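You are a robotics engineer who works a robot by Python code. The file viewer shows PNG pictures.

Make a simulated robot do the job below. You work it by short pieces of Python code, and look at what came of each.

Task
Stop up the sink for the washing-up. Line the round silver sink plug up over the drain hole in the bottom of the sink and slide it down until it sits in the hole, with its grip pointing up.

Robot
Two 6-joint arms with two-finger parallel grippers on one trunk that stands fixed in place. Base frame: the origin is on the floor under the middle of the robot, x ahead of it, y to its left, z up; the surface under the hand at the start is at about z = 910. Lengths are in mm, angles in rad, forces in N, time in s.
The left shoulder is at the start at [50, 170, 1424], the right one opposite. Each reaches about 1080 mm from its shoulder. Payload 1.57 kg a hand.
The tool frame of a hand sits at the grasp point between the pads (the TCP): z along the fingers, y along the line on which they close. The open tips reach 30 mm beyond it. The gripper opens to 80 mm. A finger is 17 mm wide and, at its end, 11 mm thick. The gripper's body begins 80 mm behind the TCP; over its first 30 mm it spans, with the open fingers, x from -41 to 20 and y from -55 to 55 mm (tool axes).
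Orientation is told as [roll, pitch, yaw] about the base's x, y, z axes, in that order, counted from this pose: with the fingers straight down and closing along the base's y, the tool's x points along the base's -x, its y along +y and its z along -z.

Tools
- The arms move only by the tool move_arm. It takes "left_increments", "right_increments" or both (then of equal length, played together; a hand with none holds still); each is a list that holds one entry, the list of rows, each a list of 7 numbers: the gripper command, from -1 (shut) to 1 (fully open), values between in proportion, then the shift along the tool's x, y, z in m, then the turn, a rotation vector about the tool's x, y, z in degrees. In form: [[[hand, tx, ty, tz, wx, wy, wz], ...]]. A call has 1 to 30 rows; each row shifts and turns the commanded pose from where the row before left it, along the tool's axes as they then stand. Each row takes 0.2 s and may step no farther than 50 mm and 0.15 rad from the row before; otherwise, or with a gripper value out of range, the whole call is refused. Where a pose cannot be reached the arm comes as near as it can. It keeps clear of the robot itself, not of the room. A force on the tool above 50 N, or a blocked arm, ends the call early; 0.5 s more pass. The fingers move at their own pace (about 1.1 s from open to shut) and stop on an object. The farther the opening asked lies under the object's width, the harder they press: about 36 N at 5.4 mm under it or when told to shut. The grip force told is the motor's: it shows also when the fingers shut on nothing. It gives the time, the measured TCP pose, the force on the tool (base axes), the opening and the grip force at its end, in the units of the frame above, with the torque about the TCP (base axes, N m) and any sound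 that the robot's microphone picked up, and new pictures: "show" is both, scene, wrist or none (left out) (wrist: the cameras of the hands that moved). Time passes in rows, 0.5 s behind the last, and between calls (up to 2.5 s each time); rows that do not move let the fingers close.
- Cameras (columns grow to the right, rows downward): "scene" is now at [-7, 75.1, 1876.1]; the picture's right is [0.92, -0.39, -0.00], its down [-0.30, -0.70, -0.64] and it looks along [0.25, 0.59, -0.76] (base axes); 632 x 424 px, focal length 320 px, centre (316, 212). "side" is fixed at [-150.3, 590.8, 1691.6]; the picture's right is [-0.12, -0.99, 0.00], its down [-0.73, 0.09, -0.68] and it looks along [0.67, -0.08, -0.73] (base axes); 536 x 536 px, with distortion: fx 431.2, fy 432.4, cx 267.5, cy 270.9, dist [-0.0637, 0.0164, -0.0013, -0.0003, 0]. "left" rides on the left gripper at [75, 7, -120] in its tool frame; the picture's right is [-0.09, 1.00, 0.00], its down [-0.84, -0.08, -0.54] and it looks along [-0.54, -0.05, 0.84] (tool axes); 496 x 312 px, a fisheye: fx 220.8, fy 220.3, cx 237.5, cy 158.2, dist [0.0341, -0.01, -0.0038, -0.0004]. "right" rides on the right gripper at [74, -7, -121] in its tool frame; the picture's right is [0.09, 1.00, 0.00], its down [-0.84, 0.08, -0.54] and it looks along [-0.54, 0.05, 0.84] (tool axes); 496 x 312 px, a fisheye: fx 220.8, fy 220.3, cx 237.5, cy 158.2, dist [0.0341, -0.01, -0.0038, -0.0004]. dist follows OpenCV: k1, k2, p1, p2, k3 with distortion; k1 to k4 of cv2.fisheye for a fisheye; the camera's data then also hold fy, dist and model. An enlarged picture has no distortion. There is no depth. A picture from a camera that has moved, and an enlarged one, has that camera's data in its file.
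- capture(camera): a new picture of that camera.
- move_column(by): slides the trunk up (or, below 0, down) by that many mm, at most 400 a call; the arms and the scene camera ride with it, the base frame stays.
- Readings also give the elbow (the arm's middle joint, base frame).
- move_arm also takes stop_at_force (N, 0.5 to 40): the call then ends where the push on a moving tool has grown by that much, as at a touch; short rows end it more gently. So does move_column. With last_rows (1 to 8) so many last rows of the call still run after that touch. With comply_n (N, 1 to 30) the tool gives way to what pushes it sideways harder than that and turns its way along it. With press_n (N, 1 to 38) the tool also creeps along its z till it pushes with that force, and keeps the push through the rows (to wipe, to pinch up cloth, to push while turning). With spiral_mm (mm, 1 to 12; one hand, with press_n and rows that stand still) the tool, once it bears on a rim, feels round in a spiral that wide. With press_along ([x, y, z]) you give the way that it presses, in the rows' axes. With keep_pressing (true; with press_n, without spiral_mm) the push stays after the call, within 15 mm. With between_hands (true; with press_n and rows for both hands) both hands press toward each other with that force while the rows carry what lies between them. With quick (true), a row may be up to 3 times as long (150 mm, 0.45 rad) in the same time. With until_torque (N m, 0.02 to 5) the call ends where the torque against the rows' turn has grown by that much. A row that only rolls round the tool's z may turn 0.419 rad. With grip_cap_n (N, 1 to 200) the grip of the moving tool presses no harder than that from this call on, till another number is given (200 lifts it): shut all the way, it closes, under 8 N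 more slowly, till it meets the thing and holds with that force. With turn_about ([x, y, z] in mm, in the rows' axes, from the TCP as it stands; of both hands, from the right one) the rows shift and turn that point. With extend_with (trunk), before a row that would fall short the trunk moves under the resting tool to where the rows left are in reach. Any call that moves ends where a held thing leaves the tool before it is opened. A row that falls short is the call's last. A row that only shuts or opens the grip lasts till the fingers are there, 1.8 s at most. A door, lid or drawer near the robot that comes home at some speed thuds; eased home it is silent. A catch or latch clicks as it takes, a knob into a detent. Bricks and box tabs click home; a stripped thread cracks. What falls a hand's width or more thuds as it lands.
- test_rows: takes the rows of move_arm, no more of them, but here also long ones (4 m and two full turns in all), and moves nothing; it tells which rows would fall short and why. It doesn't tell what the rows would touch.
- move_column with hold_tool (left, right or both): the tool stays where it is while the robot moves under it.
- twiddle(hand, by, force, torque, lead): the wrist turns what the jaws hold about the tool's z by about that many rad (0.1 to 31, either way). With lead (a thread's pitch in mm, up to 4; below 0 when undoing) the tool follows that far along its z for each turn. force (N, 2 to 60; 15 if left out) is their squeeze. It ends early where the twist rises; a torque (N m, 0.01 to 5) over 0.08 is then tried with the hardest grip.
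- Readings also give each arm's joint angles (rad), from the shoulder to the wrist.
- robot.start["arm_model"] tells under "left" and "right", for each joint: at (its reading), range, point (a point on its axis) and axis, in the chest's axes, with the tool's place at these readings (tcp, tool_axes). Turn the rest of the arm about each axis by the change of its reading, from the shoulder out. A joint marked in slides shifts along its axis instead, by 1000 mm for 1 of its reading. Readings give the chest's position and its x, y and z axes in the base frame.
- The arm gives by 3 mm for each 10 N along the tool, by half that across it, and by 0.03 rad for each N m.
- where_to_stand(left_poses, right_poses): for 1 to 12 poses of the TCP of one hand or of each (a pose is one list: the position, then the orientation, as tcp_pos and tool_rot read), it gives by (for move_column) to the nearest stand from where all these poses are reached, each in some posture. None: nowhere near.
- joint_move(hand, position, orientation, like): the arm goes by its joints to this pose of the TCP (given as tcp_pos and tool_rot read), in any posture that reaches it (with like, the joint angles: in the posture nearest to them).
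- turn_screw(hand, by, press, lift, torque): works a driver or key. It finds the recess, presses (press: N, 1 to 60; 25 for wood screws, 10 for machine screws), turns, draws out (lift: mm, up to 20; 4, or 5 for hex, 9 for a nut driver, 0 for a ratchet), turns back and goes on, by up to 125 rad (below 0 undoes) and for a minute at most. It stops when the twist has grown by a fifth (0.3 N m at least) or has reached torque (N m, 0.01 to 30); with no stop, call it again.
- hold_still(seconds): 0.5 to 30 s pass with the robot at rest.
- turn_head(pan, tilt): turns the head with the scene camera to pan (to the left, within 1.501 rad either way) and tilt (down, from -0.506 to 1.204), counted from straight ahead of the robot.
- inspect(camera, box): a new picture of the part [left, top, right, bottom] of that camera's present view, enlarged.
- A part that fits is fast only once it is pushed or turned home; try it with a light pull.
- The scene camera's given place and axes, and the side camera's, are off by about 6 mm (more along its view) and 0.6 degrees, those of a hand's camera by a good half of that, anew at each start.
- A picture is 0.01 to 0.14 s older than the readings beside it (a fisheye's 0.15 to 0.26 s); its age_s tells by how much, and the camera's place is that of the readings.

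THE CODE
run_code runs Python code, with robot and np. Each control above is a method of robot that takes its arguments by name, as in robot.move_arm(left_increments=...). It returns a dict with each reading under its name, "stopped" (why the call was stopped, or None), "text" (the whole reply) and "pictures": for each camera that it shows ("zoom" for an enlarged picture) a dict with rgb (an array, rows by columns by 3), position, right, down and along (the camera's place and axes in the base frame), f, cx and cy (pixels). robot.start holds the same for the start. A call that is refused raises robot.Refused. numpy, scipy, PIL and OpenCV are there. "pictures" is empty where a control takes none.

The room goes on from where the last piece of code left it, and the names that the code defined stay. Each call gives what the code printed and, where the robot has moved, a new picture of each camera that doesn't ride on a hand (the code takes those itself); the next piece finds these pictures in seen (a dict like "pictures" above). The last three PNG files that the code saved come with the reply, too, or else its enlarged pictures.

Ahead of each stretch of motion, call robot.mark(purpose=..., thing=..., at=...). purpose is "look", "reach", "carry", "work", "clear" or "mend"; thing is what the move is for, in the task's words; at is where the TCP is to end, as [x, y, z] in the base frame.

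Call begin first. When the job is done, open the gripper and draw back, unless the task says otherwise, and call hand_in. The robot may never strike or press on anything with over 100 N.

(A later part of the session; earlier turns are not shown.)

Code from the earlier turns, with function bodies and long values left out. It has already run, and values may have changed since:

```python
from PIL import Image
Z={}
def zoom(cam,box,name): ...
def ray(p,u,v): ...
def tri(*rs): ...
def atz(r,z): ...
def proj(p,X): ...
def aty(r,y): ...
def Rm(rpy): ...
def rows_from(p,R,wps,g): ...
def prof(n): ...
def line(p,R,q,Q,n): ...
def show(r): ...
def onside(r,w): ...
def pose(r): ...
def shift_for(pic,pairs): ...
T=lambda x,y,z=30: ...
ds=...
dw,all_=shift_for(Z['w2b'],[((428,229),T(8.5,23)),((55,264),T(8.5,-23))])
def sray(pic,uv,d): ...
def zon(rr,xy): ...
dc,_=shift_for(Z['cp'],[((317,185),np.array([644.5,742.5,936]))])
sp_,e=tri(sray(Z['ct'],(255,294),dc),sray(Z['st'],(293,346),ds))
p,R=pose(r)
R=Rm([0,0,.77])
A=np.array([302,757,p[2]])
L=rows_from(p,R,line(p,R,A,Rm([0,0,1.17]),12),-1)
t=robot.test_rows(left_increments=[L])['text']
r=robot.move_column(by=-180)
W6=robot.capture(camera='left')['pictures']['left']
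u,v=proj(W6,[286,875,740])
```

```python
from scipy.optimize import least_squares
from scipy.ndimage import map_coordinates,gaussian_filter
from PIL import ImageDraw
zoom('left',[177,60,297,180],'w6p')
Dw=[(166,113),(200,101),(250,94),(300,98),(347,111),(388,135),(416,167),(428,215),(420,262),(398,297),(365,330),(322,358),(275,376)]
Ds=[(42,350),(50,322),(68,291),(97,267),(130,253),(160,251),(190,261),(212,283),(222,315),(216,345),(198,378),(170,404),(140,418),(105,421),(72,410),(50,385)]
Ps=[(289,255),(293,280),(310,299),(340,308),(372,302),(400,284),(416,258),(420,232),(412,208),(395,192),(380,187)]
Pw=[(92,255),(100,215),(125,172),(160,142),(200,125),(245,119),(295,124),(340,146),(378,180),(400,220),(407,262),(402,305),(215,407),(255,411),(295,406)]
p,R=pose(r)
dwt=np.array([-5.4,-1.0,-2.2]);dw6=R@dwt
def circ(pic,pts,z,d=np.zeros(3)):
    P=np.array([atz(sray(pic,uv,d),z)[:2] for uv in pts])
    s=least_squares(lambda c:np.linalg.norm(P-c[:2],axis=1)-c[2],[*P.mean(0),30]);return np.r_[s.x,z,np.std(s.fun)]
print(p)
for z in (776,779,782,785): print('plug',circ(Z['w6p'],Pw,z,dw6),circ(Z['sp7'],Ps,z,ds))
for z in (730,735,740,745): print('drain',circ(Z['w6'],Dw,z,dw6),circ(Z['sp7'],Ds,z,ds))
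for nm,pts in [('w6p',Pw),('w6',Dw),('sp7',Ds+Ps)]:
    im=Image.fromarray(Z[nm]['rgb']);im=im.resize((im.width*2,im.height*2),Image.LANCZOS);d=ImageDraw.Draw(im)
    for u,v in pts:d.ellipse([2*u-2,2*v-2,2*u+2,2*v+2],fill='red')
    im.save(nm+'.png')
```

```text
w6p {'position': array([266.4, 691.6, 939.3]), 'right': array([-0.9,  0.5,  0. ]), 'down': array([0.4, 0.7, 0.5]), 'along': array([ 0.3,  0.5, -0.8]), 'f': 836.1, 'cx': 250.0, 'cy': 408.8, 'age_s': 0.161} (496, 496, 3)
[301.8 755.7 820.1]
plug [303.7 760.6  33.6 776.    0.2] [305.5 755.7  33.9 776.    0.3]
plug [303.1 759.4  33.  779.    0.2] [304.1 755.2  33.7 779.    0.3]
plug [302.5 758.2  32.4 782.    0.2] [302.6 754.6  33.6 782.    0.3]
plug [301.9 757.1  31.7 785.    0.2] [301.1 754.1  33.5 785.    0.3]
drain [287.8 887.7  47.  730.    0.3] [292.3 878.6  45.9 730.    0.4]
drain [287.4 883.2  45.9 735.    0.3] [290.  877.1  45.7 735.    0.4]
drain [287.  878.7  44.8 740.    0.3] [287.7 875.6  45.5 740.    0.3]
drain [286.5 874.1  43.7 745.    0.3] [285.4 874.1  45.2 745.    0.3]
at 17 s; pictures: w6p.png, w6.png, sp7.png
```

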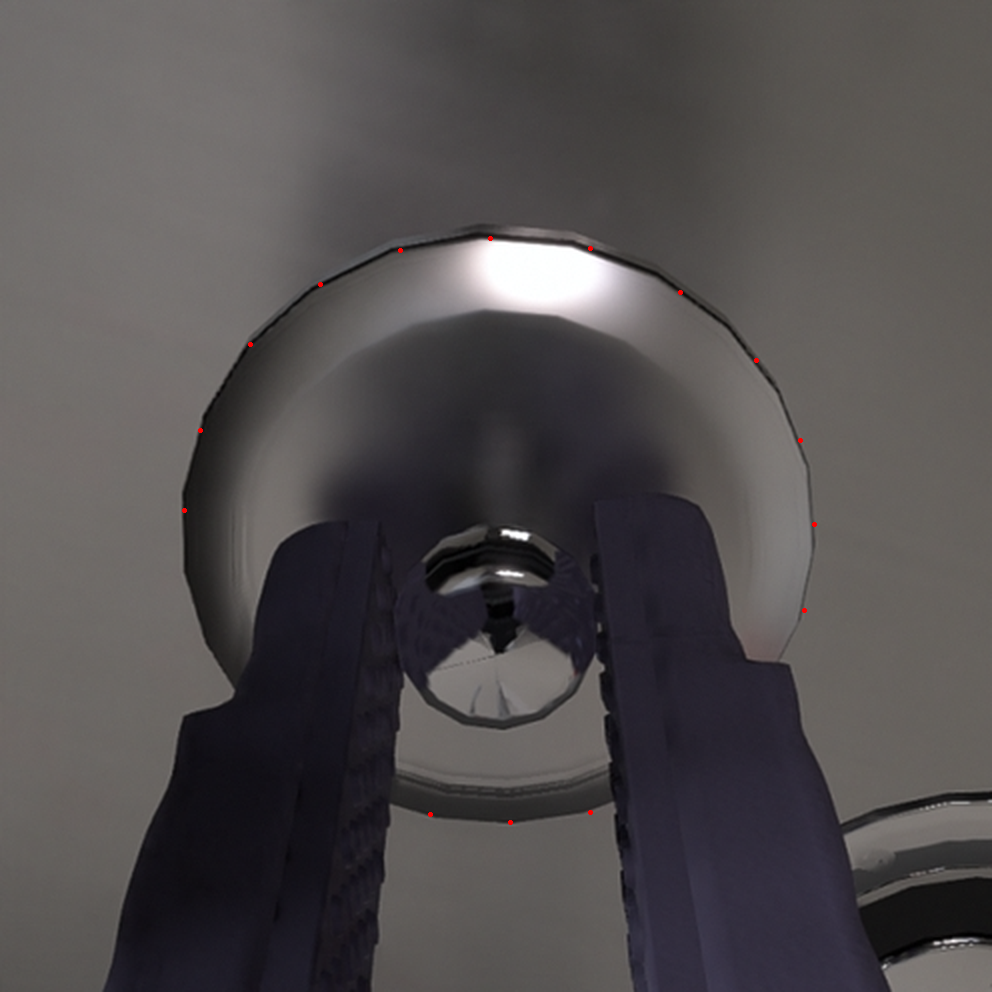

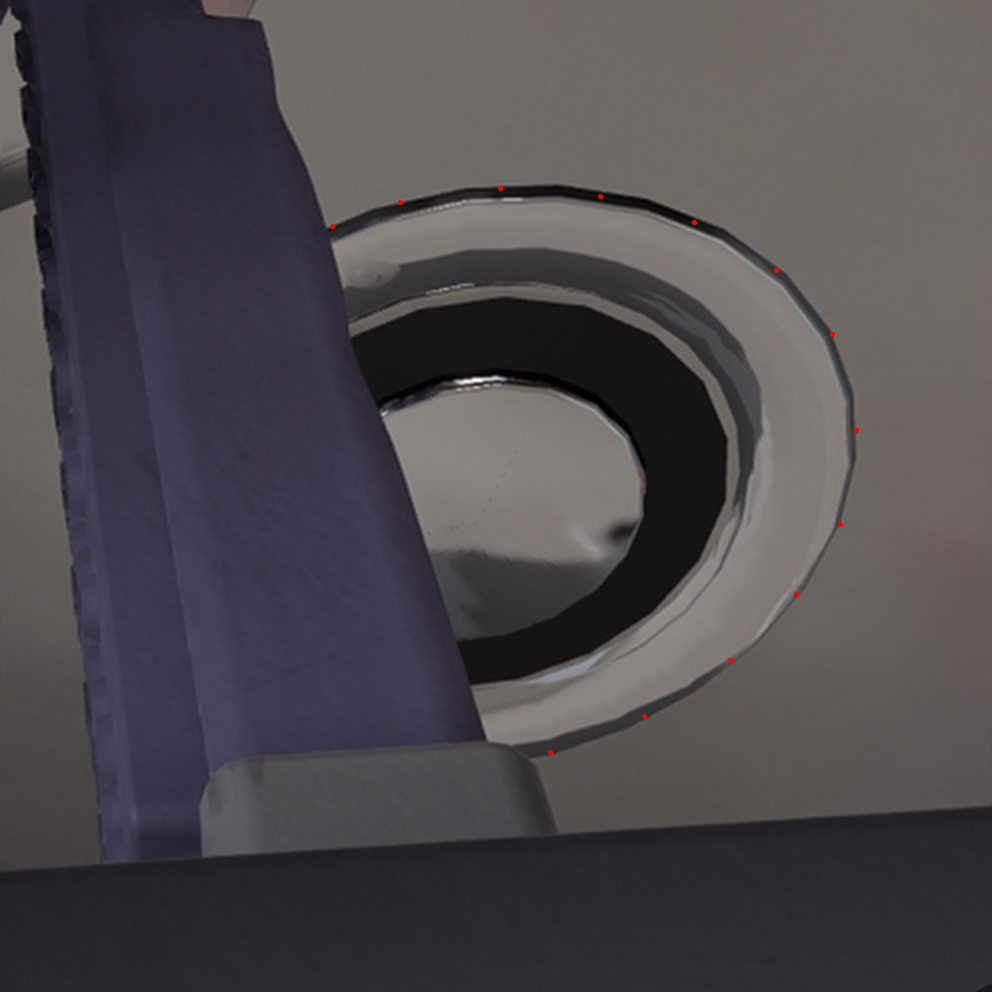

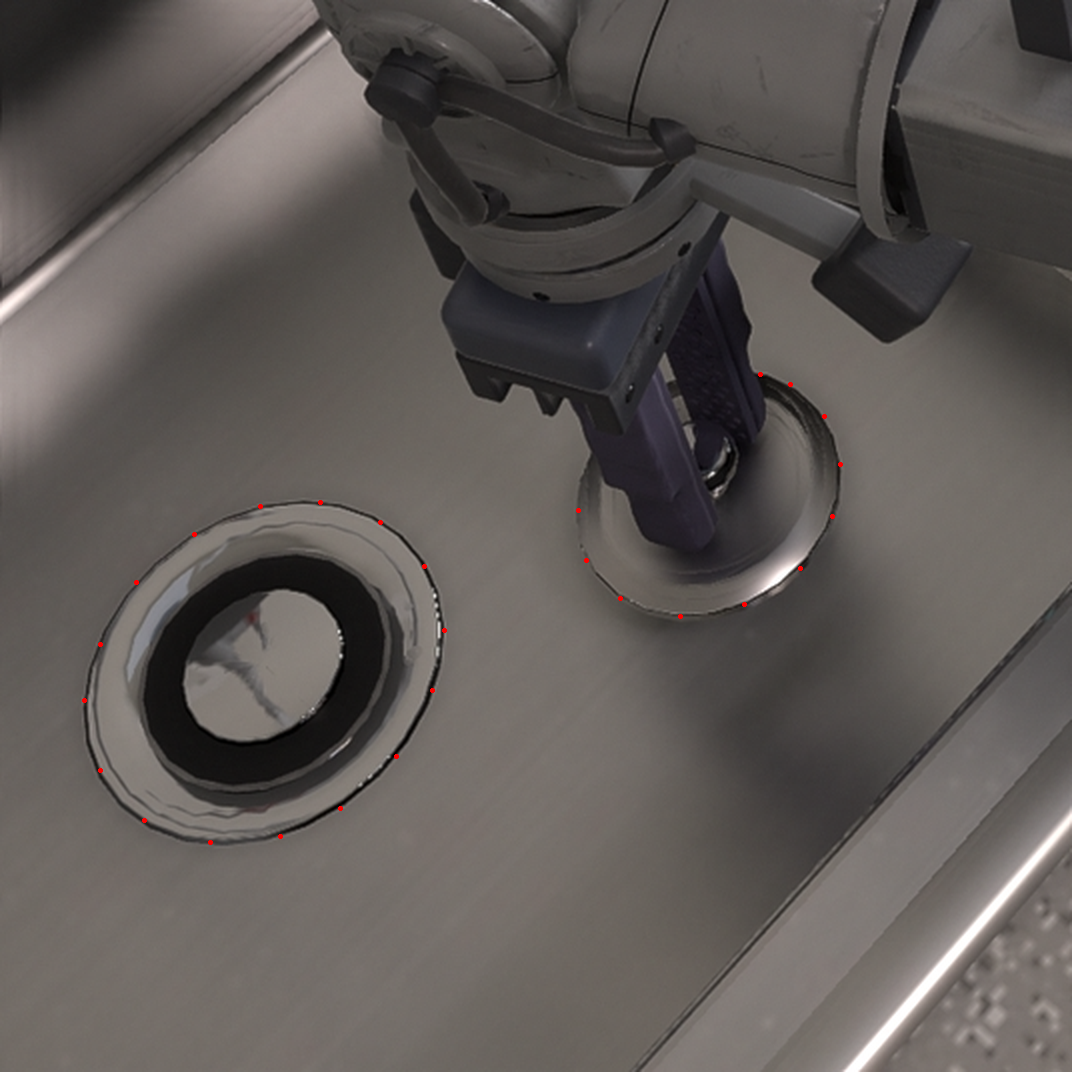

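```python
p,_=pose(r);R=Rm([0,0,1.171])
B=p+np.array([-15.3,120.6,0])
L=rows_from(p,R,line(p,R,B,R,7),-1)
t=robot.test_rows(left_increments=[L])['text'];print(t)
robot.mark(purpose='carry',thing='sink plug',at=[float(x) for x in B])
r=robot.move_arm(left_increments=[L]);show(r);r7=r
W7=robot.capture(camera='left')['pictures']['left']
zoom('side',[75,375,155,455],'sp8')
zoom('left',[177,50,297,170],'w7')
for nm in ['sp8','w7']:
    im=Image.fromarray(Z[nm]['rgb']);im.resize((im.width*2,im.height*2),Image.LANCZOS).save(nm+'.png')
```

```text
every row is in reach
{'stopped': None, 'time_s': 19.0, 'left_tcp_pos': [286.5, 877.0, 817.6], 'left_tool_rot': [0.002, 0.006, 1.172], 'left_contact_force': [0.8, 0.5, 0.1], 'left_torque': [0.01, -0.01, -0.01], 'left_width': 19.3, 'left_gripper_force': 36.4, 'left_joint angles': [1.248, 0.0, 0.162, 0.183, 0.0, -1.574, -0.077], 'right_tcp_pos': [524.1, -129.6, 819.2], 'right_contact_force': [0.1, -0.6, -0.7], 'chest position': [-0.6, 1.7, 1039.2]}
sp8 {'position': array([-150.3,  590.8, 1691.6]), 'right': array([-0.1, -1. ,  0. ]), 'down': array([-0.7,  0.1, -0.7]), 'along': array([ 0.7, -0.1, -0.7]), 'f': 2761.4, 'cx': 1262.2, 'cy': -670.5, 'age_s': 0.034} (536, 536, 3)
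w7 {'position': array([250.1, 811.1, 938.9]), 'right': array([-0.9,  0.5, -0. ]), 'down': array([0.4, 0.7, 0.5]), 'along': array([ 0.3,  0.5, -0.8]), 'f': 824.1, 'cx': 250.2, 'cy': 449.5, 'age_s': 0.165} (496, 496, 3)
at 19 s; pictures: scene, side, sp8.png, w7.png
```

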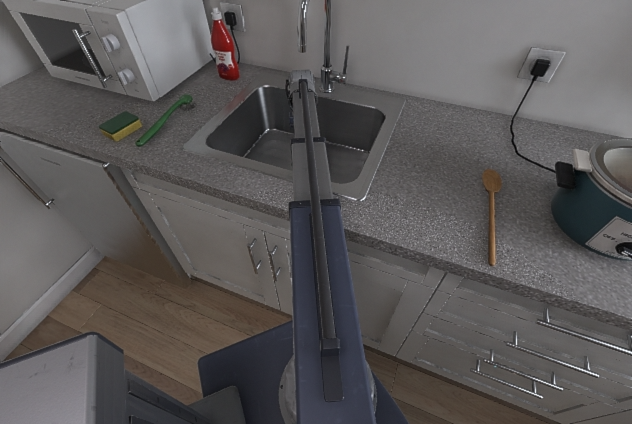

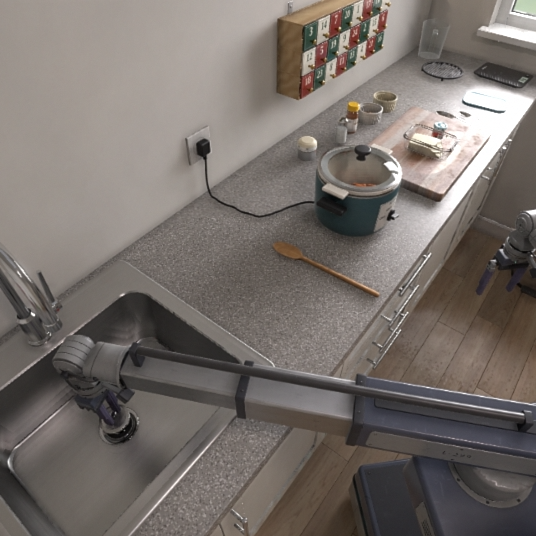

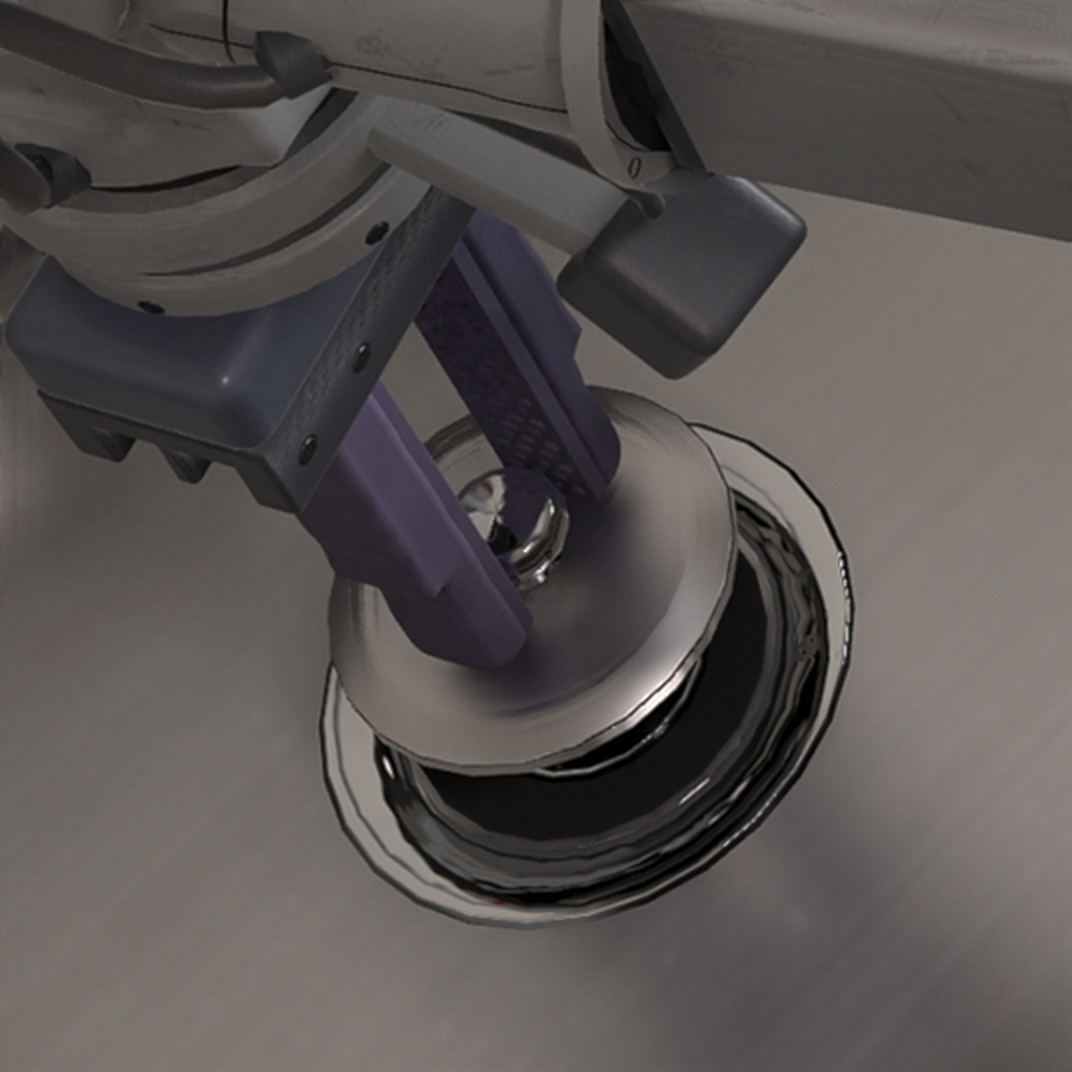

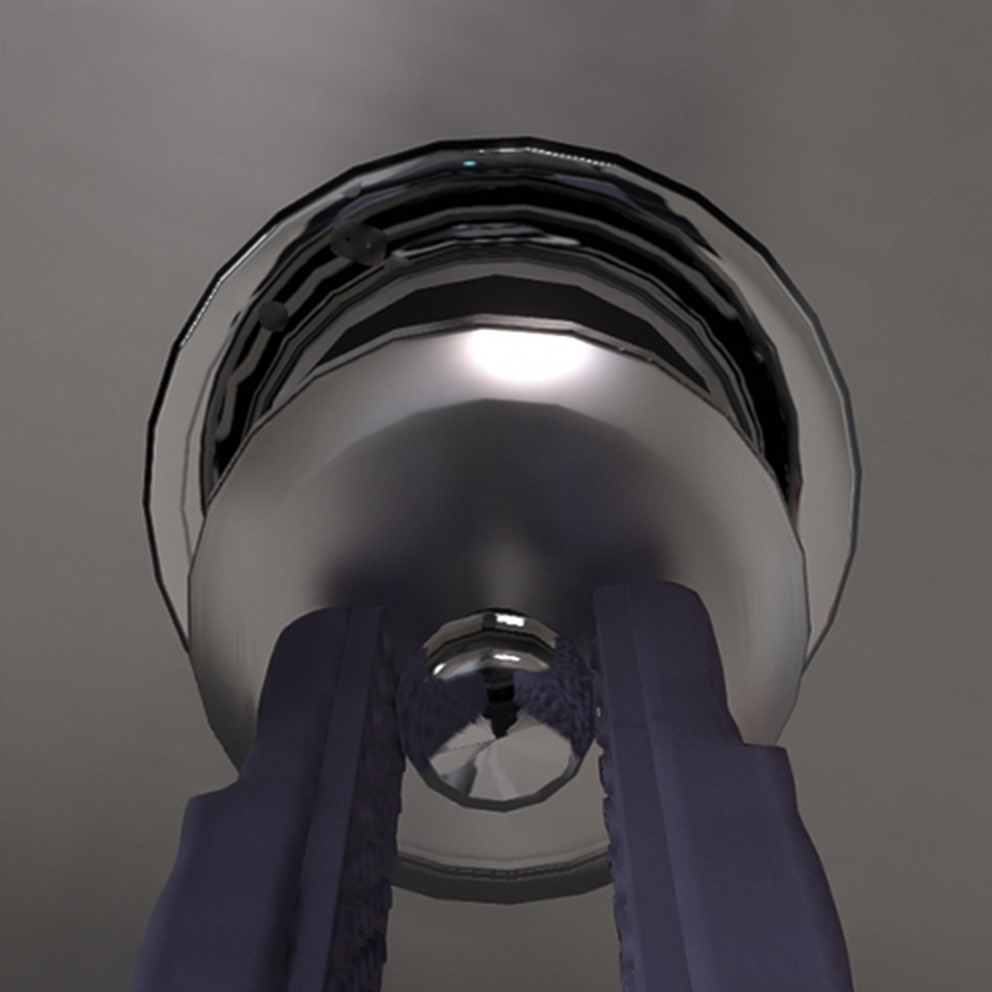

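```python
h=lambda L:[(u/2,v/2) for u,v in L]
Dw=h([(186,645),(157,578),(144,502),(150,422),(174,344),(217,272),(281,208),(358,165),(442,142),(531,138),(620,156),(701,195),(770,253),(820,320),(850,395),(861,472),(853,550),(829,622)])
Pw=h([(237,775),(208,722),(191,655),(189,587),(204,520),(238,452),(280,405),(340,365),(408,337),(480,327),(575,336),(655,365),(715,410),(762,465),(797,535),(809,610),(803,680),(785,742),(430,896),(510,903),(580,895)])
Ds=h([(331,668),(319,730),(325,790),(350,845),(395,890),(460,920),(530,927),(610,915),(690,880),(760,825),(815,755),(847,680),(855,610),(840,540),(805,483),(750,442),(700,425)])
Ps=h([(335,575),(328,630),(338,685),(370,730),(420,760),(490,771),(560,755),(625,722),(680,675),(720,610),(736,550),(732,495),(708,445),(665,408),(610,387),(445,427)])
p,R=pose(r);dw7=R@dwt;print(p)
for z in (777,780,783): print('plug',circ(Z['w7'],Pw,z,dw7),circ(Z['sp8'],Ps,z,ds))
for z in (735,738,741,744): print('drain',circ(Z['w7'],Dw,z,dw7),circ(Z['sp8'],Ds,z,ds))
```

```text
[286.5 877.  817.6]
plug [287.7 879.3  33.3 777.    0.2] [288.1 875.7  33.9 777.    0.2]
plug [287.  878.1  32.7 780.    0.2] [286.6 874.8  33.8 780.    0.2]
plug [286.4 876.9  32.1 783.    0.2] [285.2 873.8  33.7 783.    0.2]
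drain [288.1 880.9  46.1 735.    0.1] [289.7 877.1  45.9 735.    0.2]
drain [287.6 879.9  45.4 738.    0.1] [288.3 876.2  45.7 738.    0.2]
drain [287.1 879.   44.7 741.    0.1] [287.  875.3  45.6 741.    0.2]
drain [286.6 878.   44.  744.    0.1] [285.6 874.3  45.4 744.    0.2]
at 19 s; pictures: none, as the robot has not moved
```

```python
robot.mark(purpose='carry',thing='sink plug',at=[287,877,780])
r=robot.move_column(by=-48,stop_at_force=4);show(r);r8=r
print(r['text'][-400:])
zoom('side',[75,380,155,460],'sp9')
zoom('left',[167,50,307,190],'w8')
for nm in ['sp9','w8']:
    im=Image.fromarray(Z[nm]['rgb']);im.resize((im.width*2,im.height*2),Image.LANCZOS).save(nm+'.png')
```

```text
{'stopped': 'the force on the tool changed by as much as was asked; the commanded pose is now the measured one', 'time_s': 21.9, 'left_tcp_pos': [286.1, 875.7, 783.7], 'left_tool_rot': [0.002, 0.006, 1.172], 'left_contact_force': [-0.6, 0.1, -0.5], 'left_torque': [0.01, 0.02, 0.02], 'left_width': 19.3, 'left_gripper_force': 36.2, 'left_joint angles': [1.248, 0.0, 0.162, 0.182, -0.002, -1.574, -0.077], 'right_tcp_pos': [522.6, -129.3, 784.9], 'right_contact_force': [-0.1, -0.8, -0.1], 'chest position': [0.1, 0.6, 1005.0]}
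ight_joint angles: [-0.084, 0.0, 0.021, 0.054, 0.0, -1.571, 0.084]
right_elbow: [422.8, -137.8, 1007.1]
trunk travel left (down, up): [-510.0, 460.0]
chest position: [0.1, 0.6, 1005.0]
chest axes: [[1.0, 0.0, 0.0001], [0.0, 1.0, -0.0011], [-0.0001, 0.0011, 1.0]]
head pan, tilt: [1.171, 0.871]
stopped: the force on the tool changed by as much as was asked; the commanded pose is now the measured one
sp9 {'position': array([-150.3,  590.8, 1691.6]), 'right': array([-0.1, -1. ,  0. ]), 'down': array([-0.7,  0.1, -0.7]), 'along': array([ 0.7, -0.1, -0.7]), 'f': 2761.4, 'cx': 1262.8, 'cy': -703.3, 'age_s': 0.048} (536, 536, 3)
w8 {'position': array([249. , 809. , 904.1]), 'right': array([-0.9,  0.5, -0. ]), 'down': array([0.4, 0.7, 0.5]), 'along': array([ 0.3,  0.5, -0.8]), 'f': 700.1, 'cx': 249.6, 'cy': 387.7, 'age_s': 0.178} (496, 496, 3)
at 22 s; pictures: scene, side, sp9.png, w8.png
```

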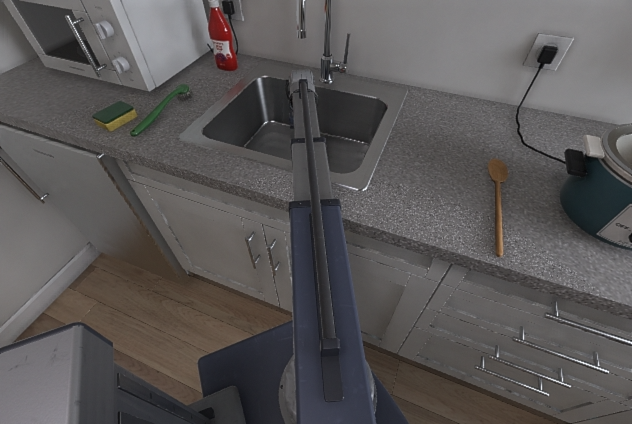

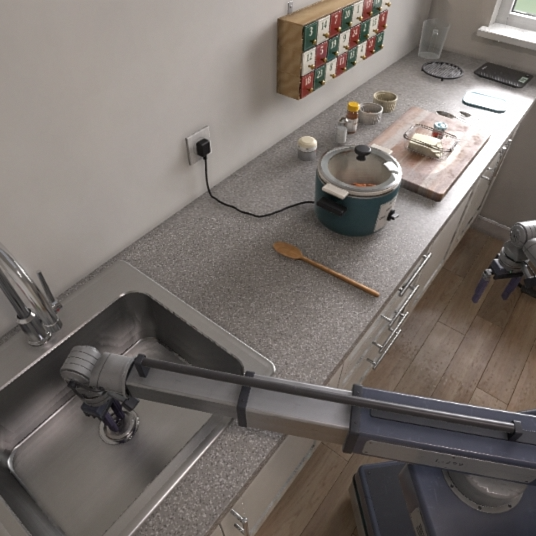

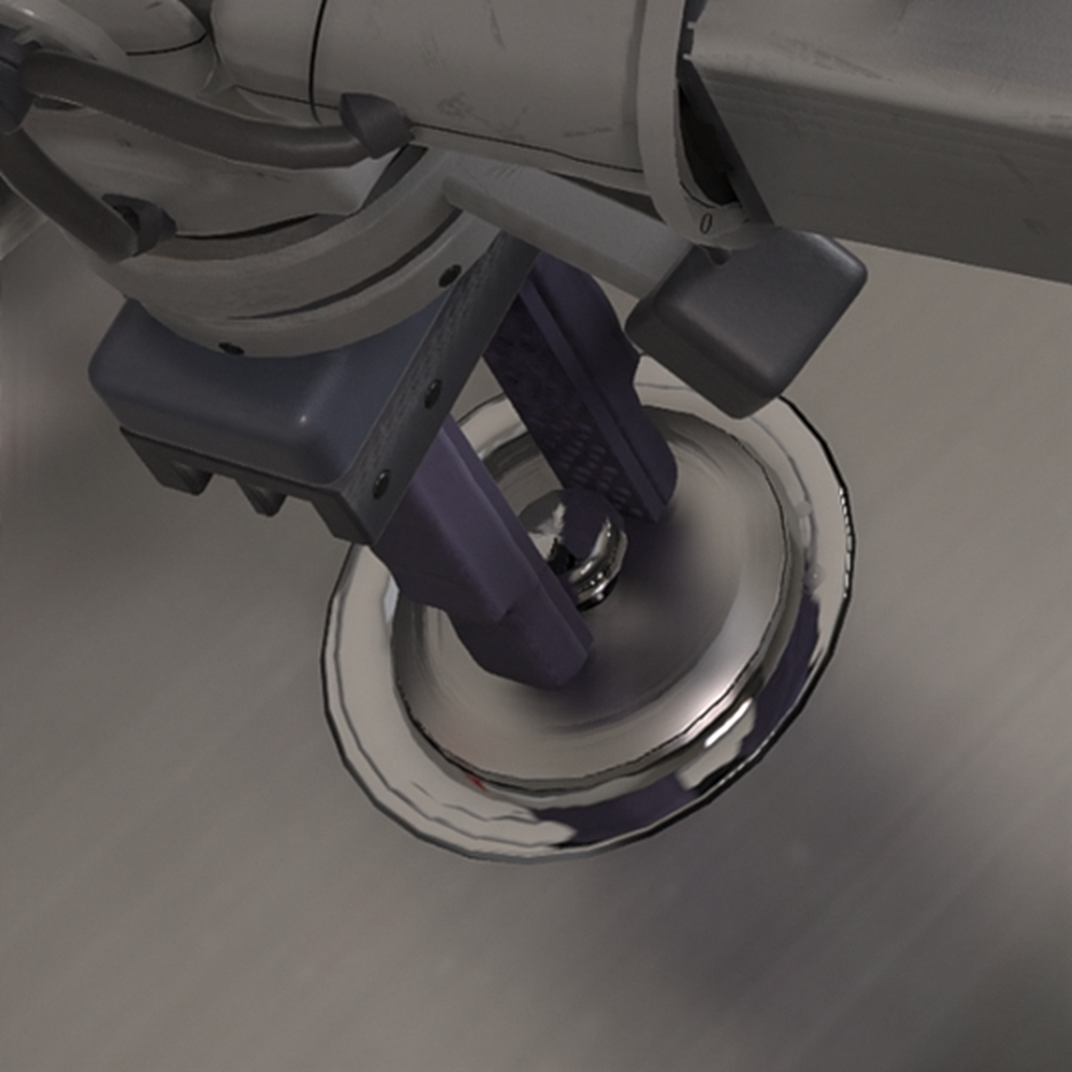

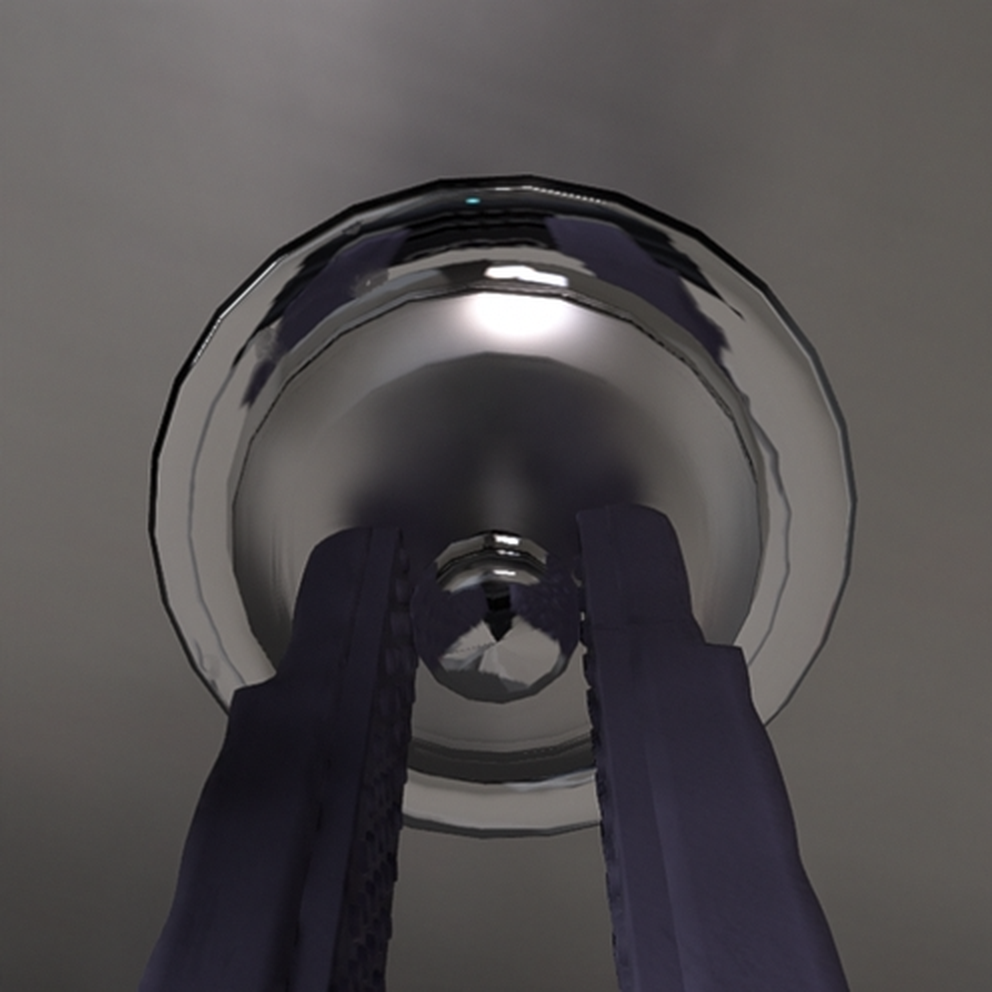

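```python
print(r['text'])
Dw=h([(227,717),(189,666),(160,598),(149,526),(153,452),(176,378),(219,308),(280,248),(355,203),(441,180),(531,176),(620,192),(701,230),(768,285),(817,351),(846,425),(857,500),(849,572),(830,640),(795,698),(440,832),(510,838),(575,832)])
Pw=h([(262,652),(240,600),(232,530),(240,470),(265,415),(305,365),(355,325),(415,300),(485,292),(555,295),(625,315),(685,352),(728,402),(755,460),(763,520),(758,580),(738,638),(440,776),(510,783),(575,777)])
Ds=h([(353,545),(330,600),(321,662),(327,725),(352,780),(397,825),(462,856),(532,863),(612,850),(692,815),(762,760),(817,690),(849,615),(857,545),(842,475),(807,418)])
Ps=h([(400,590),(391,650),(404,705),(440,752),(490,775),(550,781),(620,765),(690,725),(745,670),(778,610),(789,545),(778,490),(745,445),(700,417),(655,406)])
p,R=pose(r);dw7=R@dwt;print(p)
for z in (741,744,746,748): print('plug',circ(Z['w8'],Pw,z,dw7),circ(Z['sp9'],Ps,z,ds))
for z in (735,738,741,744): print('drain',circ(Z['w8'],Dw,z,dw7),circ(Z['sp9'],Ds,z,ds))
zoom('side',[200,350,400,500],'boom')
```

```text
time_s: 21.9
left_tcp_pos: [286.1, 875.7, 783.7]
left_tool_rot: [0.002, 0.006, 1.172]
left_contact_force: [-0.6, 0.1, -0.5]
left_torque: [0.01, 0.02, 0.02]
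left_width: 19.3
left_gripper_force: 36.2
left_joint angles: [1.248, 0.0, 0.162, 0.182, -0.002, -1.574, -0.077]
left_elbow: [255.8, 779.9, 1006.2]
right_tcp_pos: [522.6, -129.3, 784.9]
right_tool_rot: [-0.001, 0.002, -0.001]
right_contact_force: [-0.1, -0.8, -0.1]
right_torque: [0.01, 0.02, 0.0]
right_width: 79.9
right_gripper_force: 0.1
right_joint angles: [-0.084, 0.0, 0.021, 0.054, 0.0, -1.571, 0.084]
right_elbow: [422.8, -137.8, 1007.1]
trunk travel left (down, up): [-510.0, 460.0]
chest position: [0.1, 0.6, 1005.0]
chest axes: [[1.0, 0.0, 0.0001], [0.0, 1.0, -0.0011], [-0.0001, 0.0011, 1.0]]
head pan, tilt: [1.171, 0.871]
stopped: the force on the tool changed by as much as was asked; the commanded pose is now the measured one
[286.1 875.7 783.7]
plug [286.6 877.9  33.9 741.    0.3] [289.2 875.6  33.9 741.    0.3]
plug [286.  876.7  33.2 744.    0.3] [287.8 874.6  33.8 744.    0.3]
plug [285.5 875.9  32.8 746.    0.3] [286.9 874.   33.7 746.    0.3]
plug [285.1 875.2  32.4 748.    0.3] [286.  873.4  33.6 748.    0.3]
drain [286.7 879.3  46.3 735.    0.2] [289.7 877.   46.  735.    0.2]
drain [286.1 878.2  45.5 738.    0.2] [288.3 876.1  45.8 738.    0.2]
drain [285.5 877.   44.7 741.    0.2] [286.9 875.2  45.7 741.    0.2]
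drain [284.9 875.9  43.9 744.    0.2] [285.6 874.3  45.5 744.    0.2]
boom {'position': array([-150.3,  590.8, 1691.6]), 'right': array([-0.1, -1. ,  0. ]), 'down': array([-0.7,  0.1, -0.7]), 'along': array([ 0.7, -0.1, -0.7]), 'f': 1129.3, 'cx': 180.2, 'cy': -142.6, 'age_s': 0.048} (536, 536, 3)
at 22 s; pictures: boom.png
```

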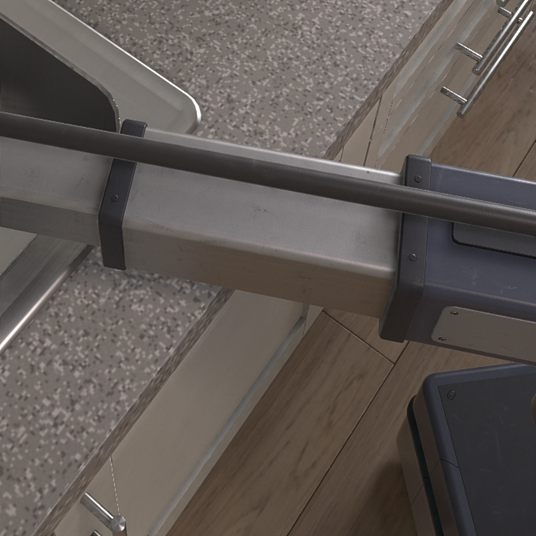

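```python
p,_=pose(r);R=Rm([0,0,1.171])
d=R.T@np.array([0.3,1.4,0])/1000
robot.mark(purpose='work',thing='sink plug',at=[286.4,877,780])
r=robot.move_arm(left_increments=[[[-1,float(d[0]),float(d[1]),0,0,0,0]]+[[-1,0,0,0,0,0,0]]*7],press_n=12);r9=r
print(r['text'])
zoom('side',[75,380,155,460],'sp10')
zoom('left',[167,50,307,190],'w9')
for nm in ['sp10','w9']:
    im=Image.fromarray(Z[nm]['rgb']);im.resize((im.width*2,im.height*2),Image.LANCZOS).save(nm+'.png')
```

```text
time_s: 22.3
left_tcp_pos: [286.0, 876.4, 783.5]
left_tool_rot: [0.002, 0.006, 1.172]
left_contact_force: [0.9, 0.0, -0.4]
left_torque: [-0.02, 0.02, -0.01]
left_width: 19.3
left_gripper_force: 35.6
left_joint angles: [1.248, 0.0, 0.162, 0.183, 0.0, -1.574, -0.075]
left_elbow: [257.0, 781.8, 1006.3]
left hand out of reach, approached as far as the arm can: row 1 (row 1: the arm can't take that pose from this posture; short by 1.0 mm and 0.0 rad)
right_tcp_pos: [522.6, -129.3, 785.0]
right_tool_rot: [-0.001, 0.002, -0.001]
right_contact_force: [-0.3, 0.3, 0.1]
right_torque: [0.02, 0.02, 0.0]
right_width: 79.9
right_gripper_force: 0.1
right_joint angles: [-0.084, 0.0, 0.021, 0.054, 0.0, -1.571, 0.084]
right_elbow: [424.0, -137.9, 1006.2]
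left joints allow a turn about the tool's z of: [2.793, -2.967]
trunk travel left (down, up): [-510.0, 460.0]
chest position: [0.2, 0.6, 1005.2]
chest axes: [[1.0, 0.0, 0.0], [0.0, 1.0, -0.0011], [0.0, 0.0011, 1.0]]
head pan, tilt: [1.171, 0.871]
sp10 {'position': array([-150.3,  590.8, 1691.6]), 'right': array([-0.1, -1. ,  0. ]), 'down': array([-0.7,  0.1, -0.7]), 'along': array([ 0.7, -0.1, -0.7]), 'f': 2761.4, 'cx': 1262.8, 'cy': -703.3, 'age_s': 0.033} (536, 536, 3)
w9 {'position': array([250.1, 809.6, 903.6]), 'right': array([-0.9,  0.5, -0. ]), 'down': array([0.4, 0.7, 0.5]), 'along': array([ 0.3,  0.5, -0.8]), 'f': 700.1, 'cx': 249.6, 'cy': 387.7, 'age_s': 0.164} (496, 496, 3)
at 22 s; pictures: scene, side, sp10.png, w9.png
```

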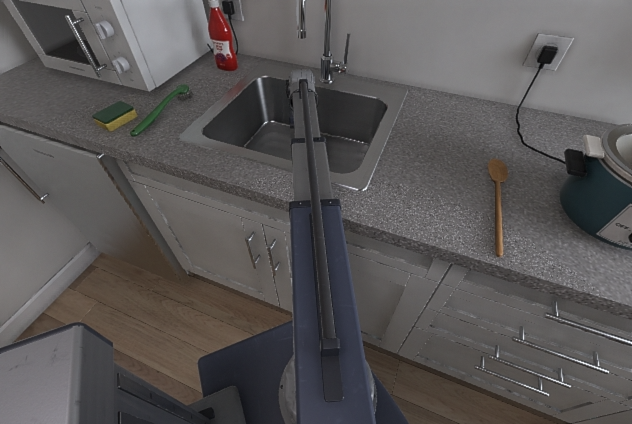

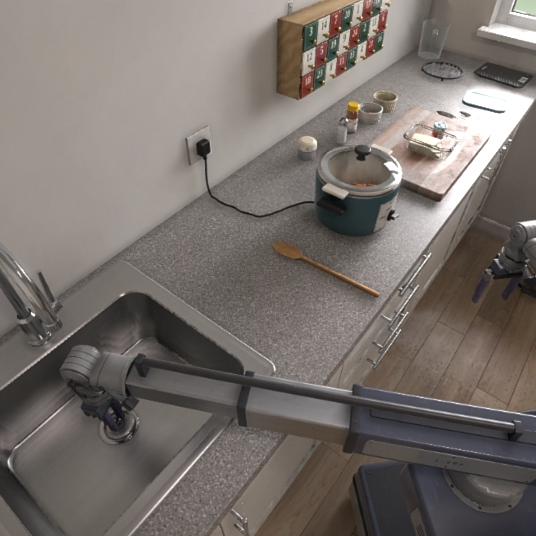

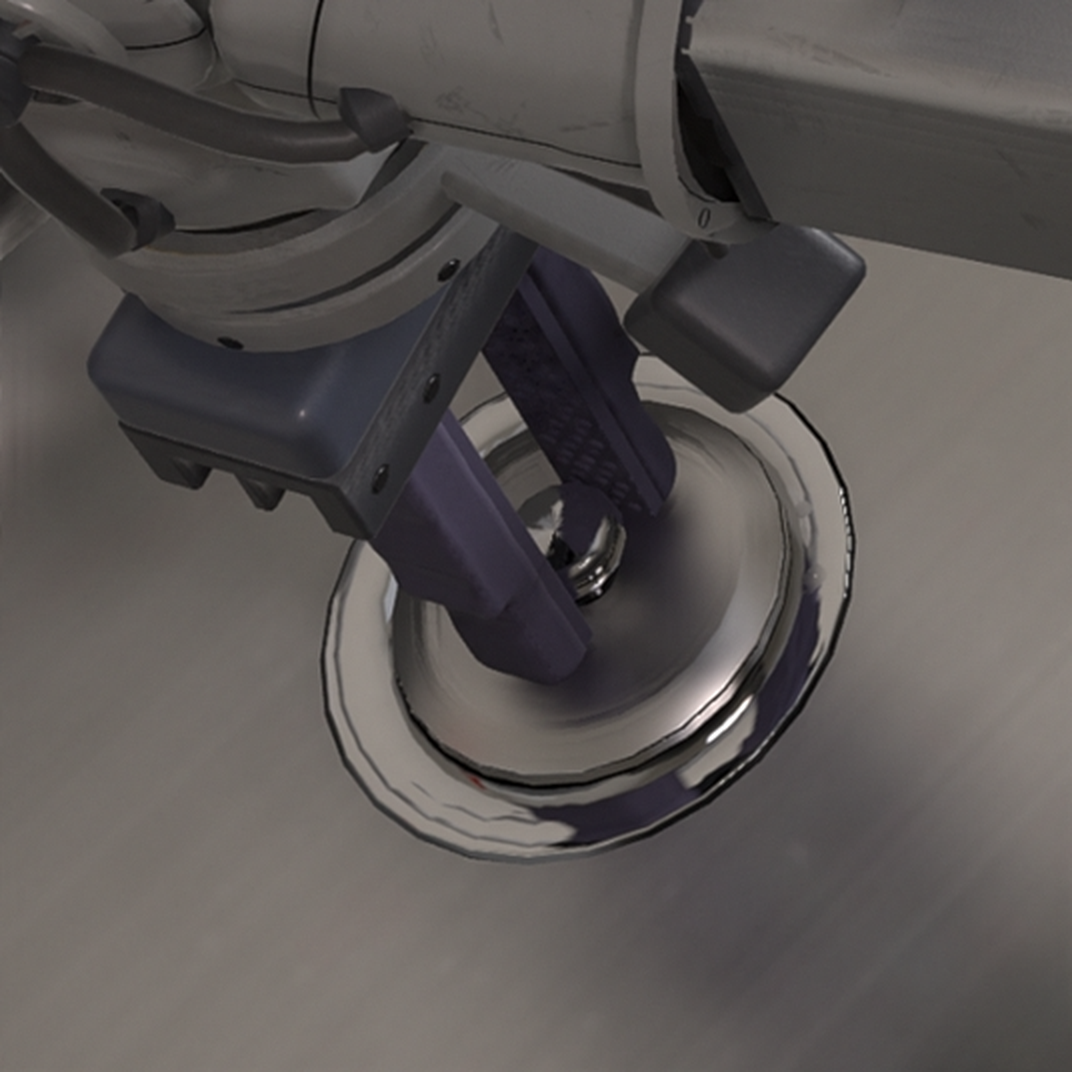

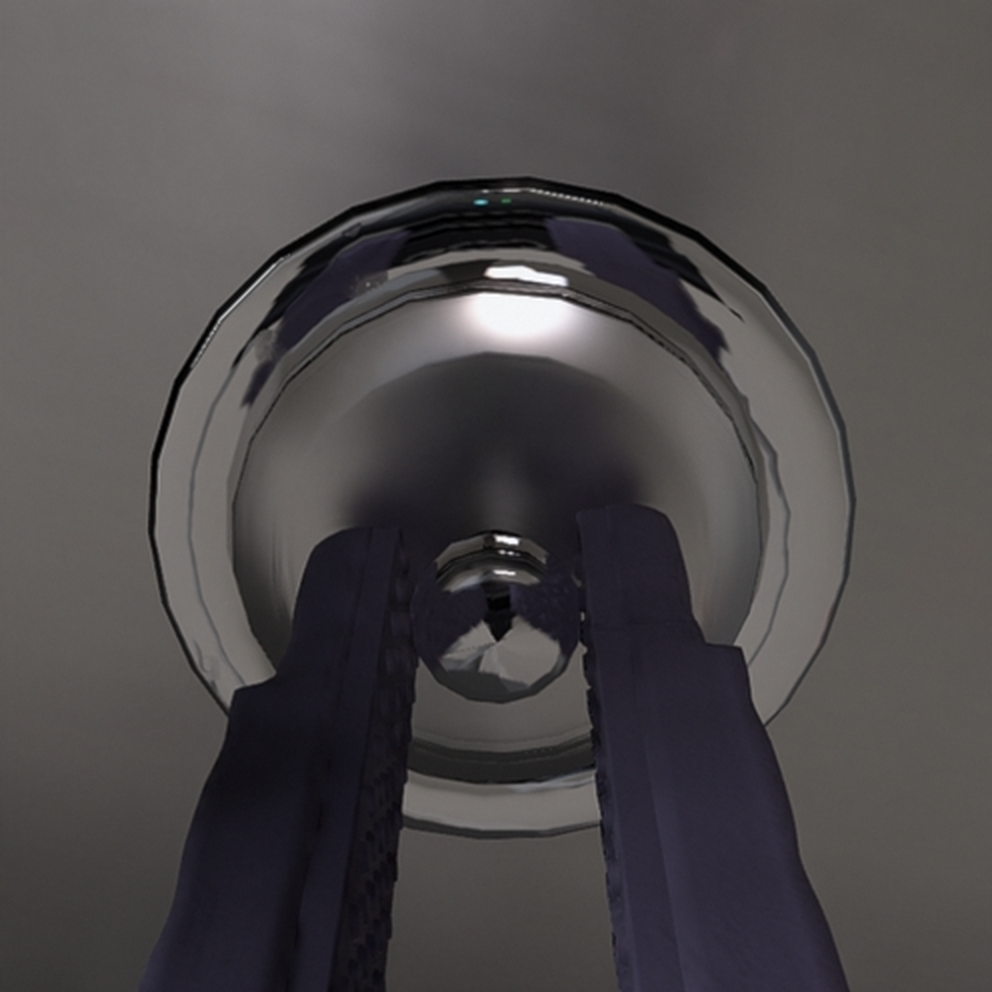

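```python
robot.mark(purpose='work',thing='sink plug',at=[286,877,779])
r=robot.move_column(by=-8,stop_at_force=15);r10=r
print(r['text'])
zoom('side',[75,380,155,460],'sp11')
zoom('left',[167,50,307,190],'w10')
for nm in ['sp11','w10']:
    im=Image.fromarray(Z[nm]['rgb']);im.resize((im.width*2,im.height*2),Image.LANCZOS).save(nm+'.png')
```

```text
time_s: 23.3
left_tcp_pos: [286.5, 878.5, 782.5]
left_tool_rot: [0.002, 0.006, 1.172]
left_contact_force: [0.4, -0.1, -0.7]
left_torque: [0.0, -0.03, -0.01]
left_width: 19.3
left_gripper_force: 35.5
left_joint angles: [1.248, 0.0, 0.162, 0.183, -0.002, -1.574, -0.077]
left_elbow: [253.9, 782.2, 1004.1]
right_tcp_pos: [524.2, -129.8, 783.9]
right_tool_rot: [-0.001, 0.003, -0.001]
right_contact_force: [0.7, 0.2, 0.1]
right_torque: [0.02, 0.01, -0.01]
right_width: 79.9
right_gripper_force: 0.0
right_joint angles: [-0.084, 0.0, 0.021, 0.054, 0.0, -1.573, 0.084]
right_elbow: [425.0, -142.3, 1002.2]
trunk travel left (down, up): [-509.0, 461.0]
chest position: [0.3, 1.8, 1002.9]
chest axes: [[1.0, 0.0, 0.0], [0.0, 1.0, -0.0013], [0.0, 0.0013, 1.0]]
head pan, tilt: [1.171, 0.871]
stopped: the force on the tool changed by as much as was asked; the commanded pose is now the measured one
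sp11 {'position': array([-150.3,  590.8, 1691.6]), 'right': array([-0.1, -1. ,  0. ]), 'down': array([-0.7,  0.1, -0.7]), 'along': array([ 0.7, -0.1, -0.7]), 'f': 2761.4, 'cx': 1262.8, 'cy': -703.3, 'age_s': 0.049} (536, 536, 3)
w10 {'position': array([249.4, 812.3, 902.2]), 'right': array([-0.9,  0.5,  0. ]), 'down': array([0.4, 0.7, 0.5]), 'along': array([ 0.3,  0.5, -0.8]), 'f': 700.1, 'cx': 249.6, 'cy': 387.7, 'age_s': 0.18} (496, 496, 3)
at 23 s; pictures: scene, side, sp11.png, w10.png
```

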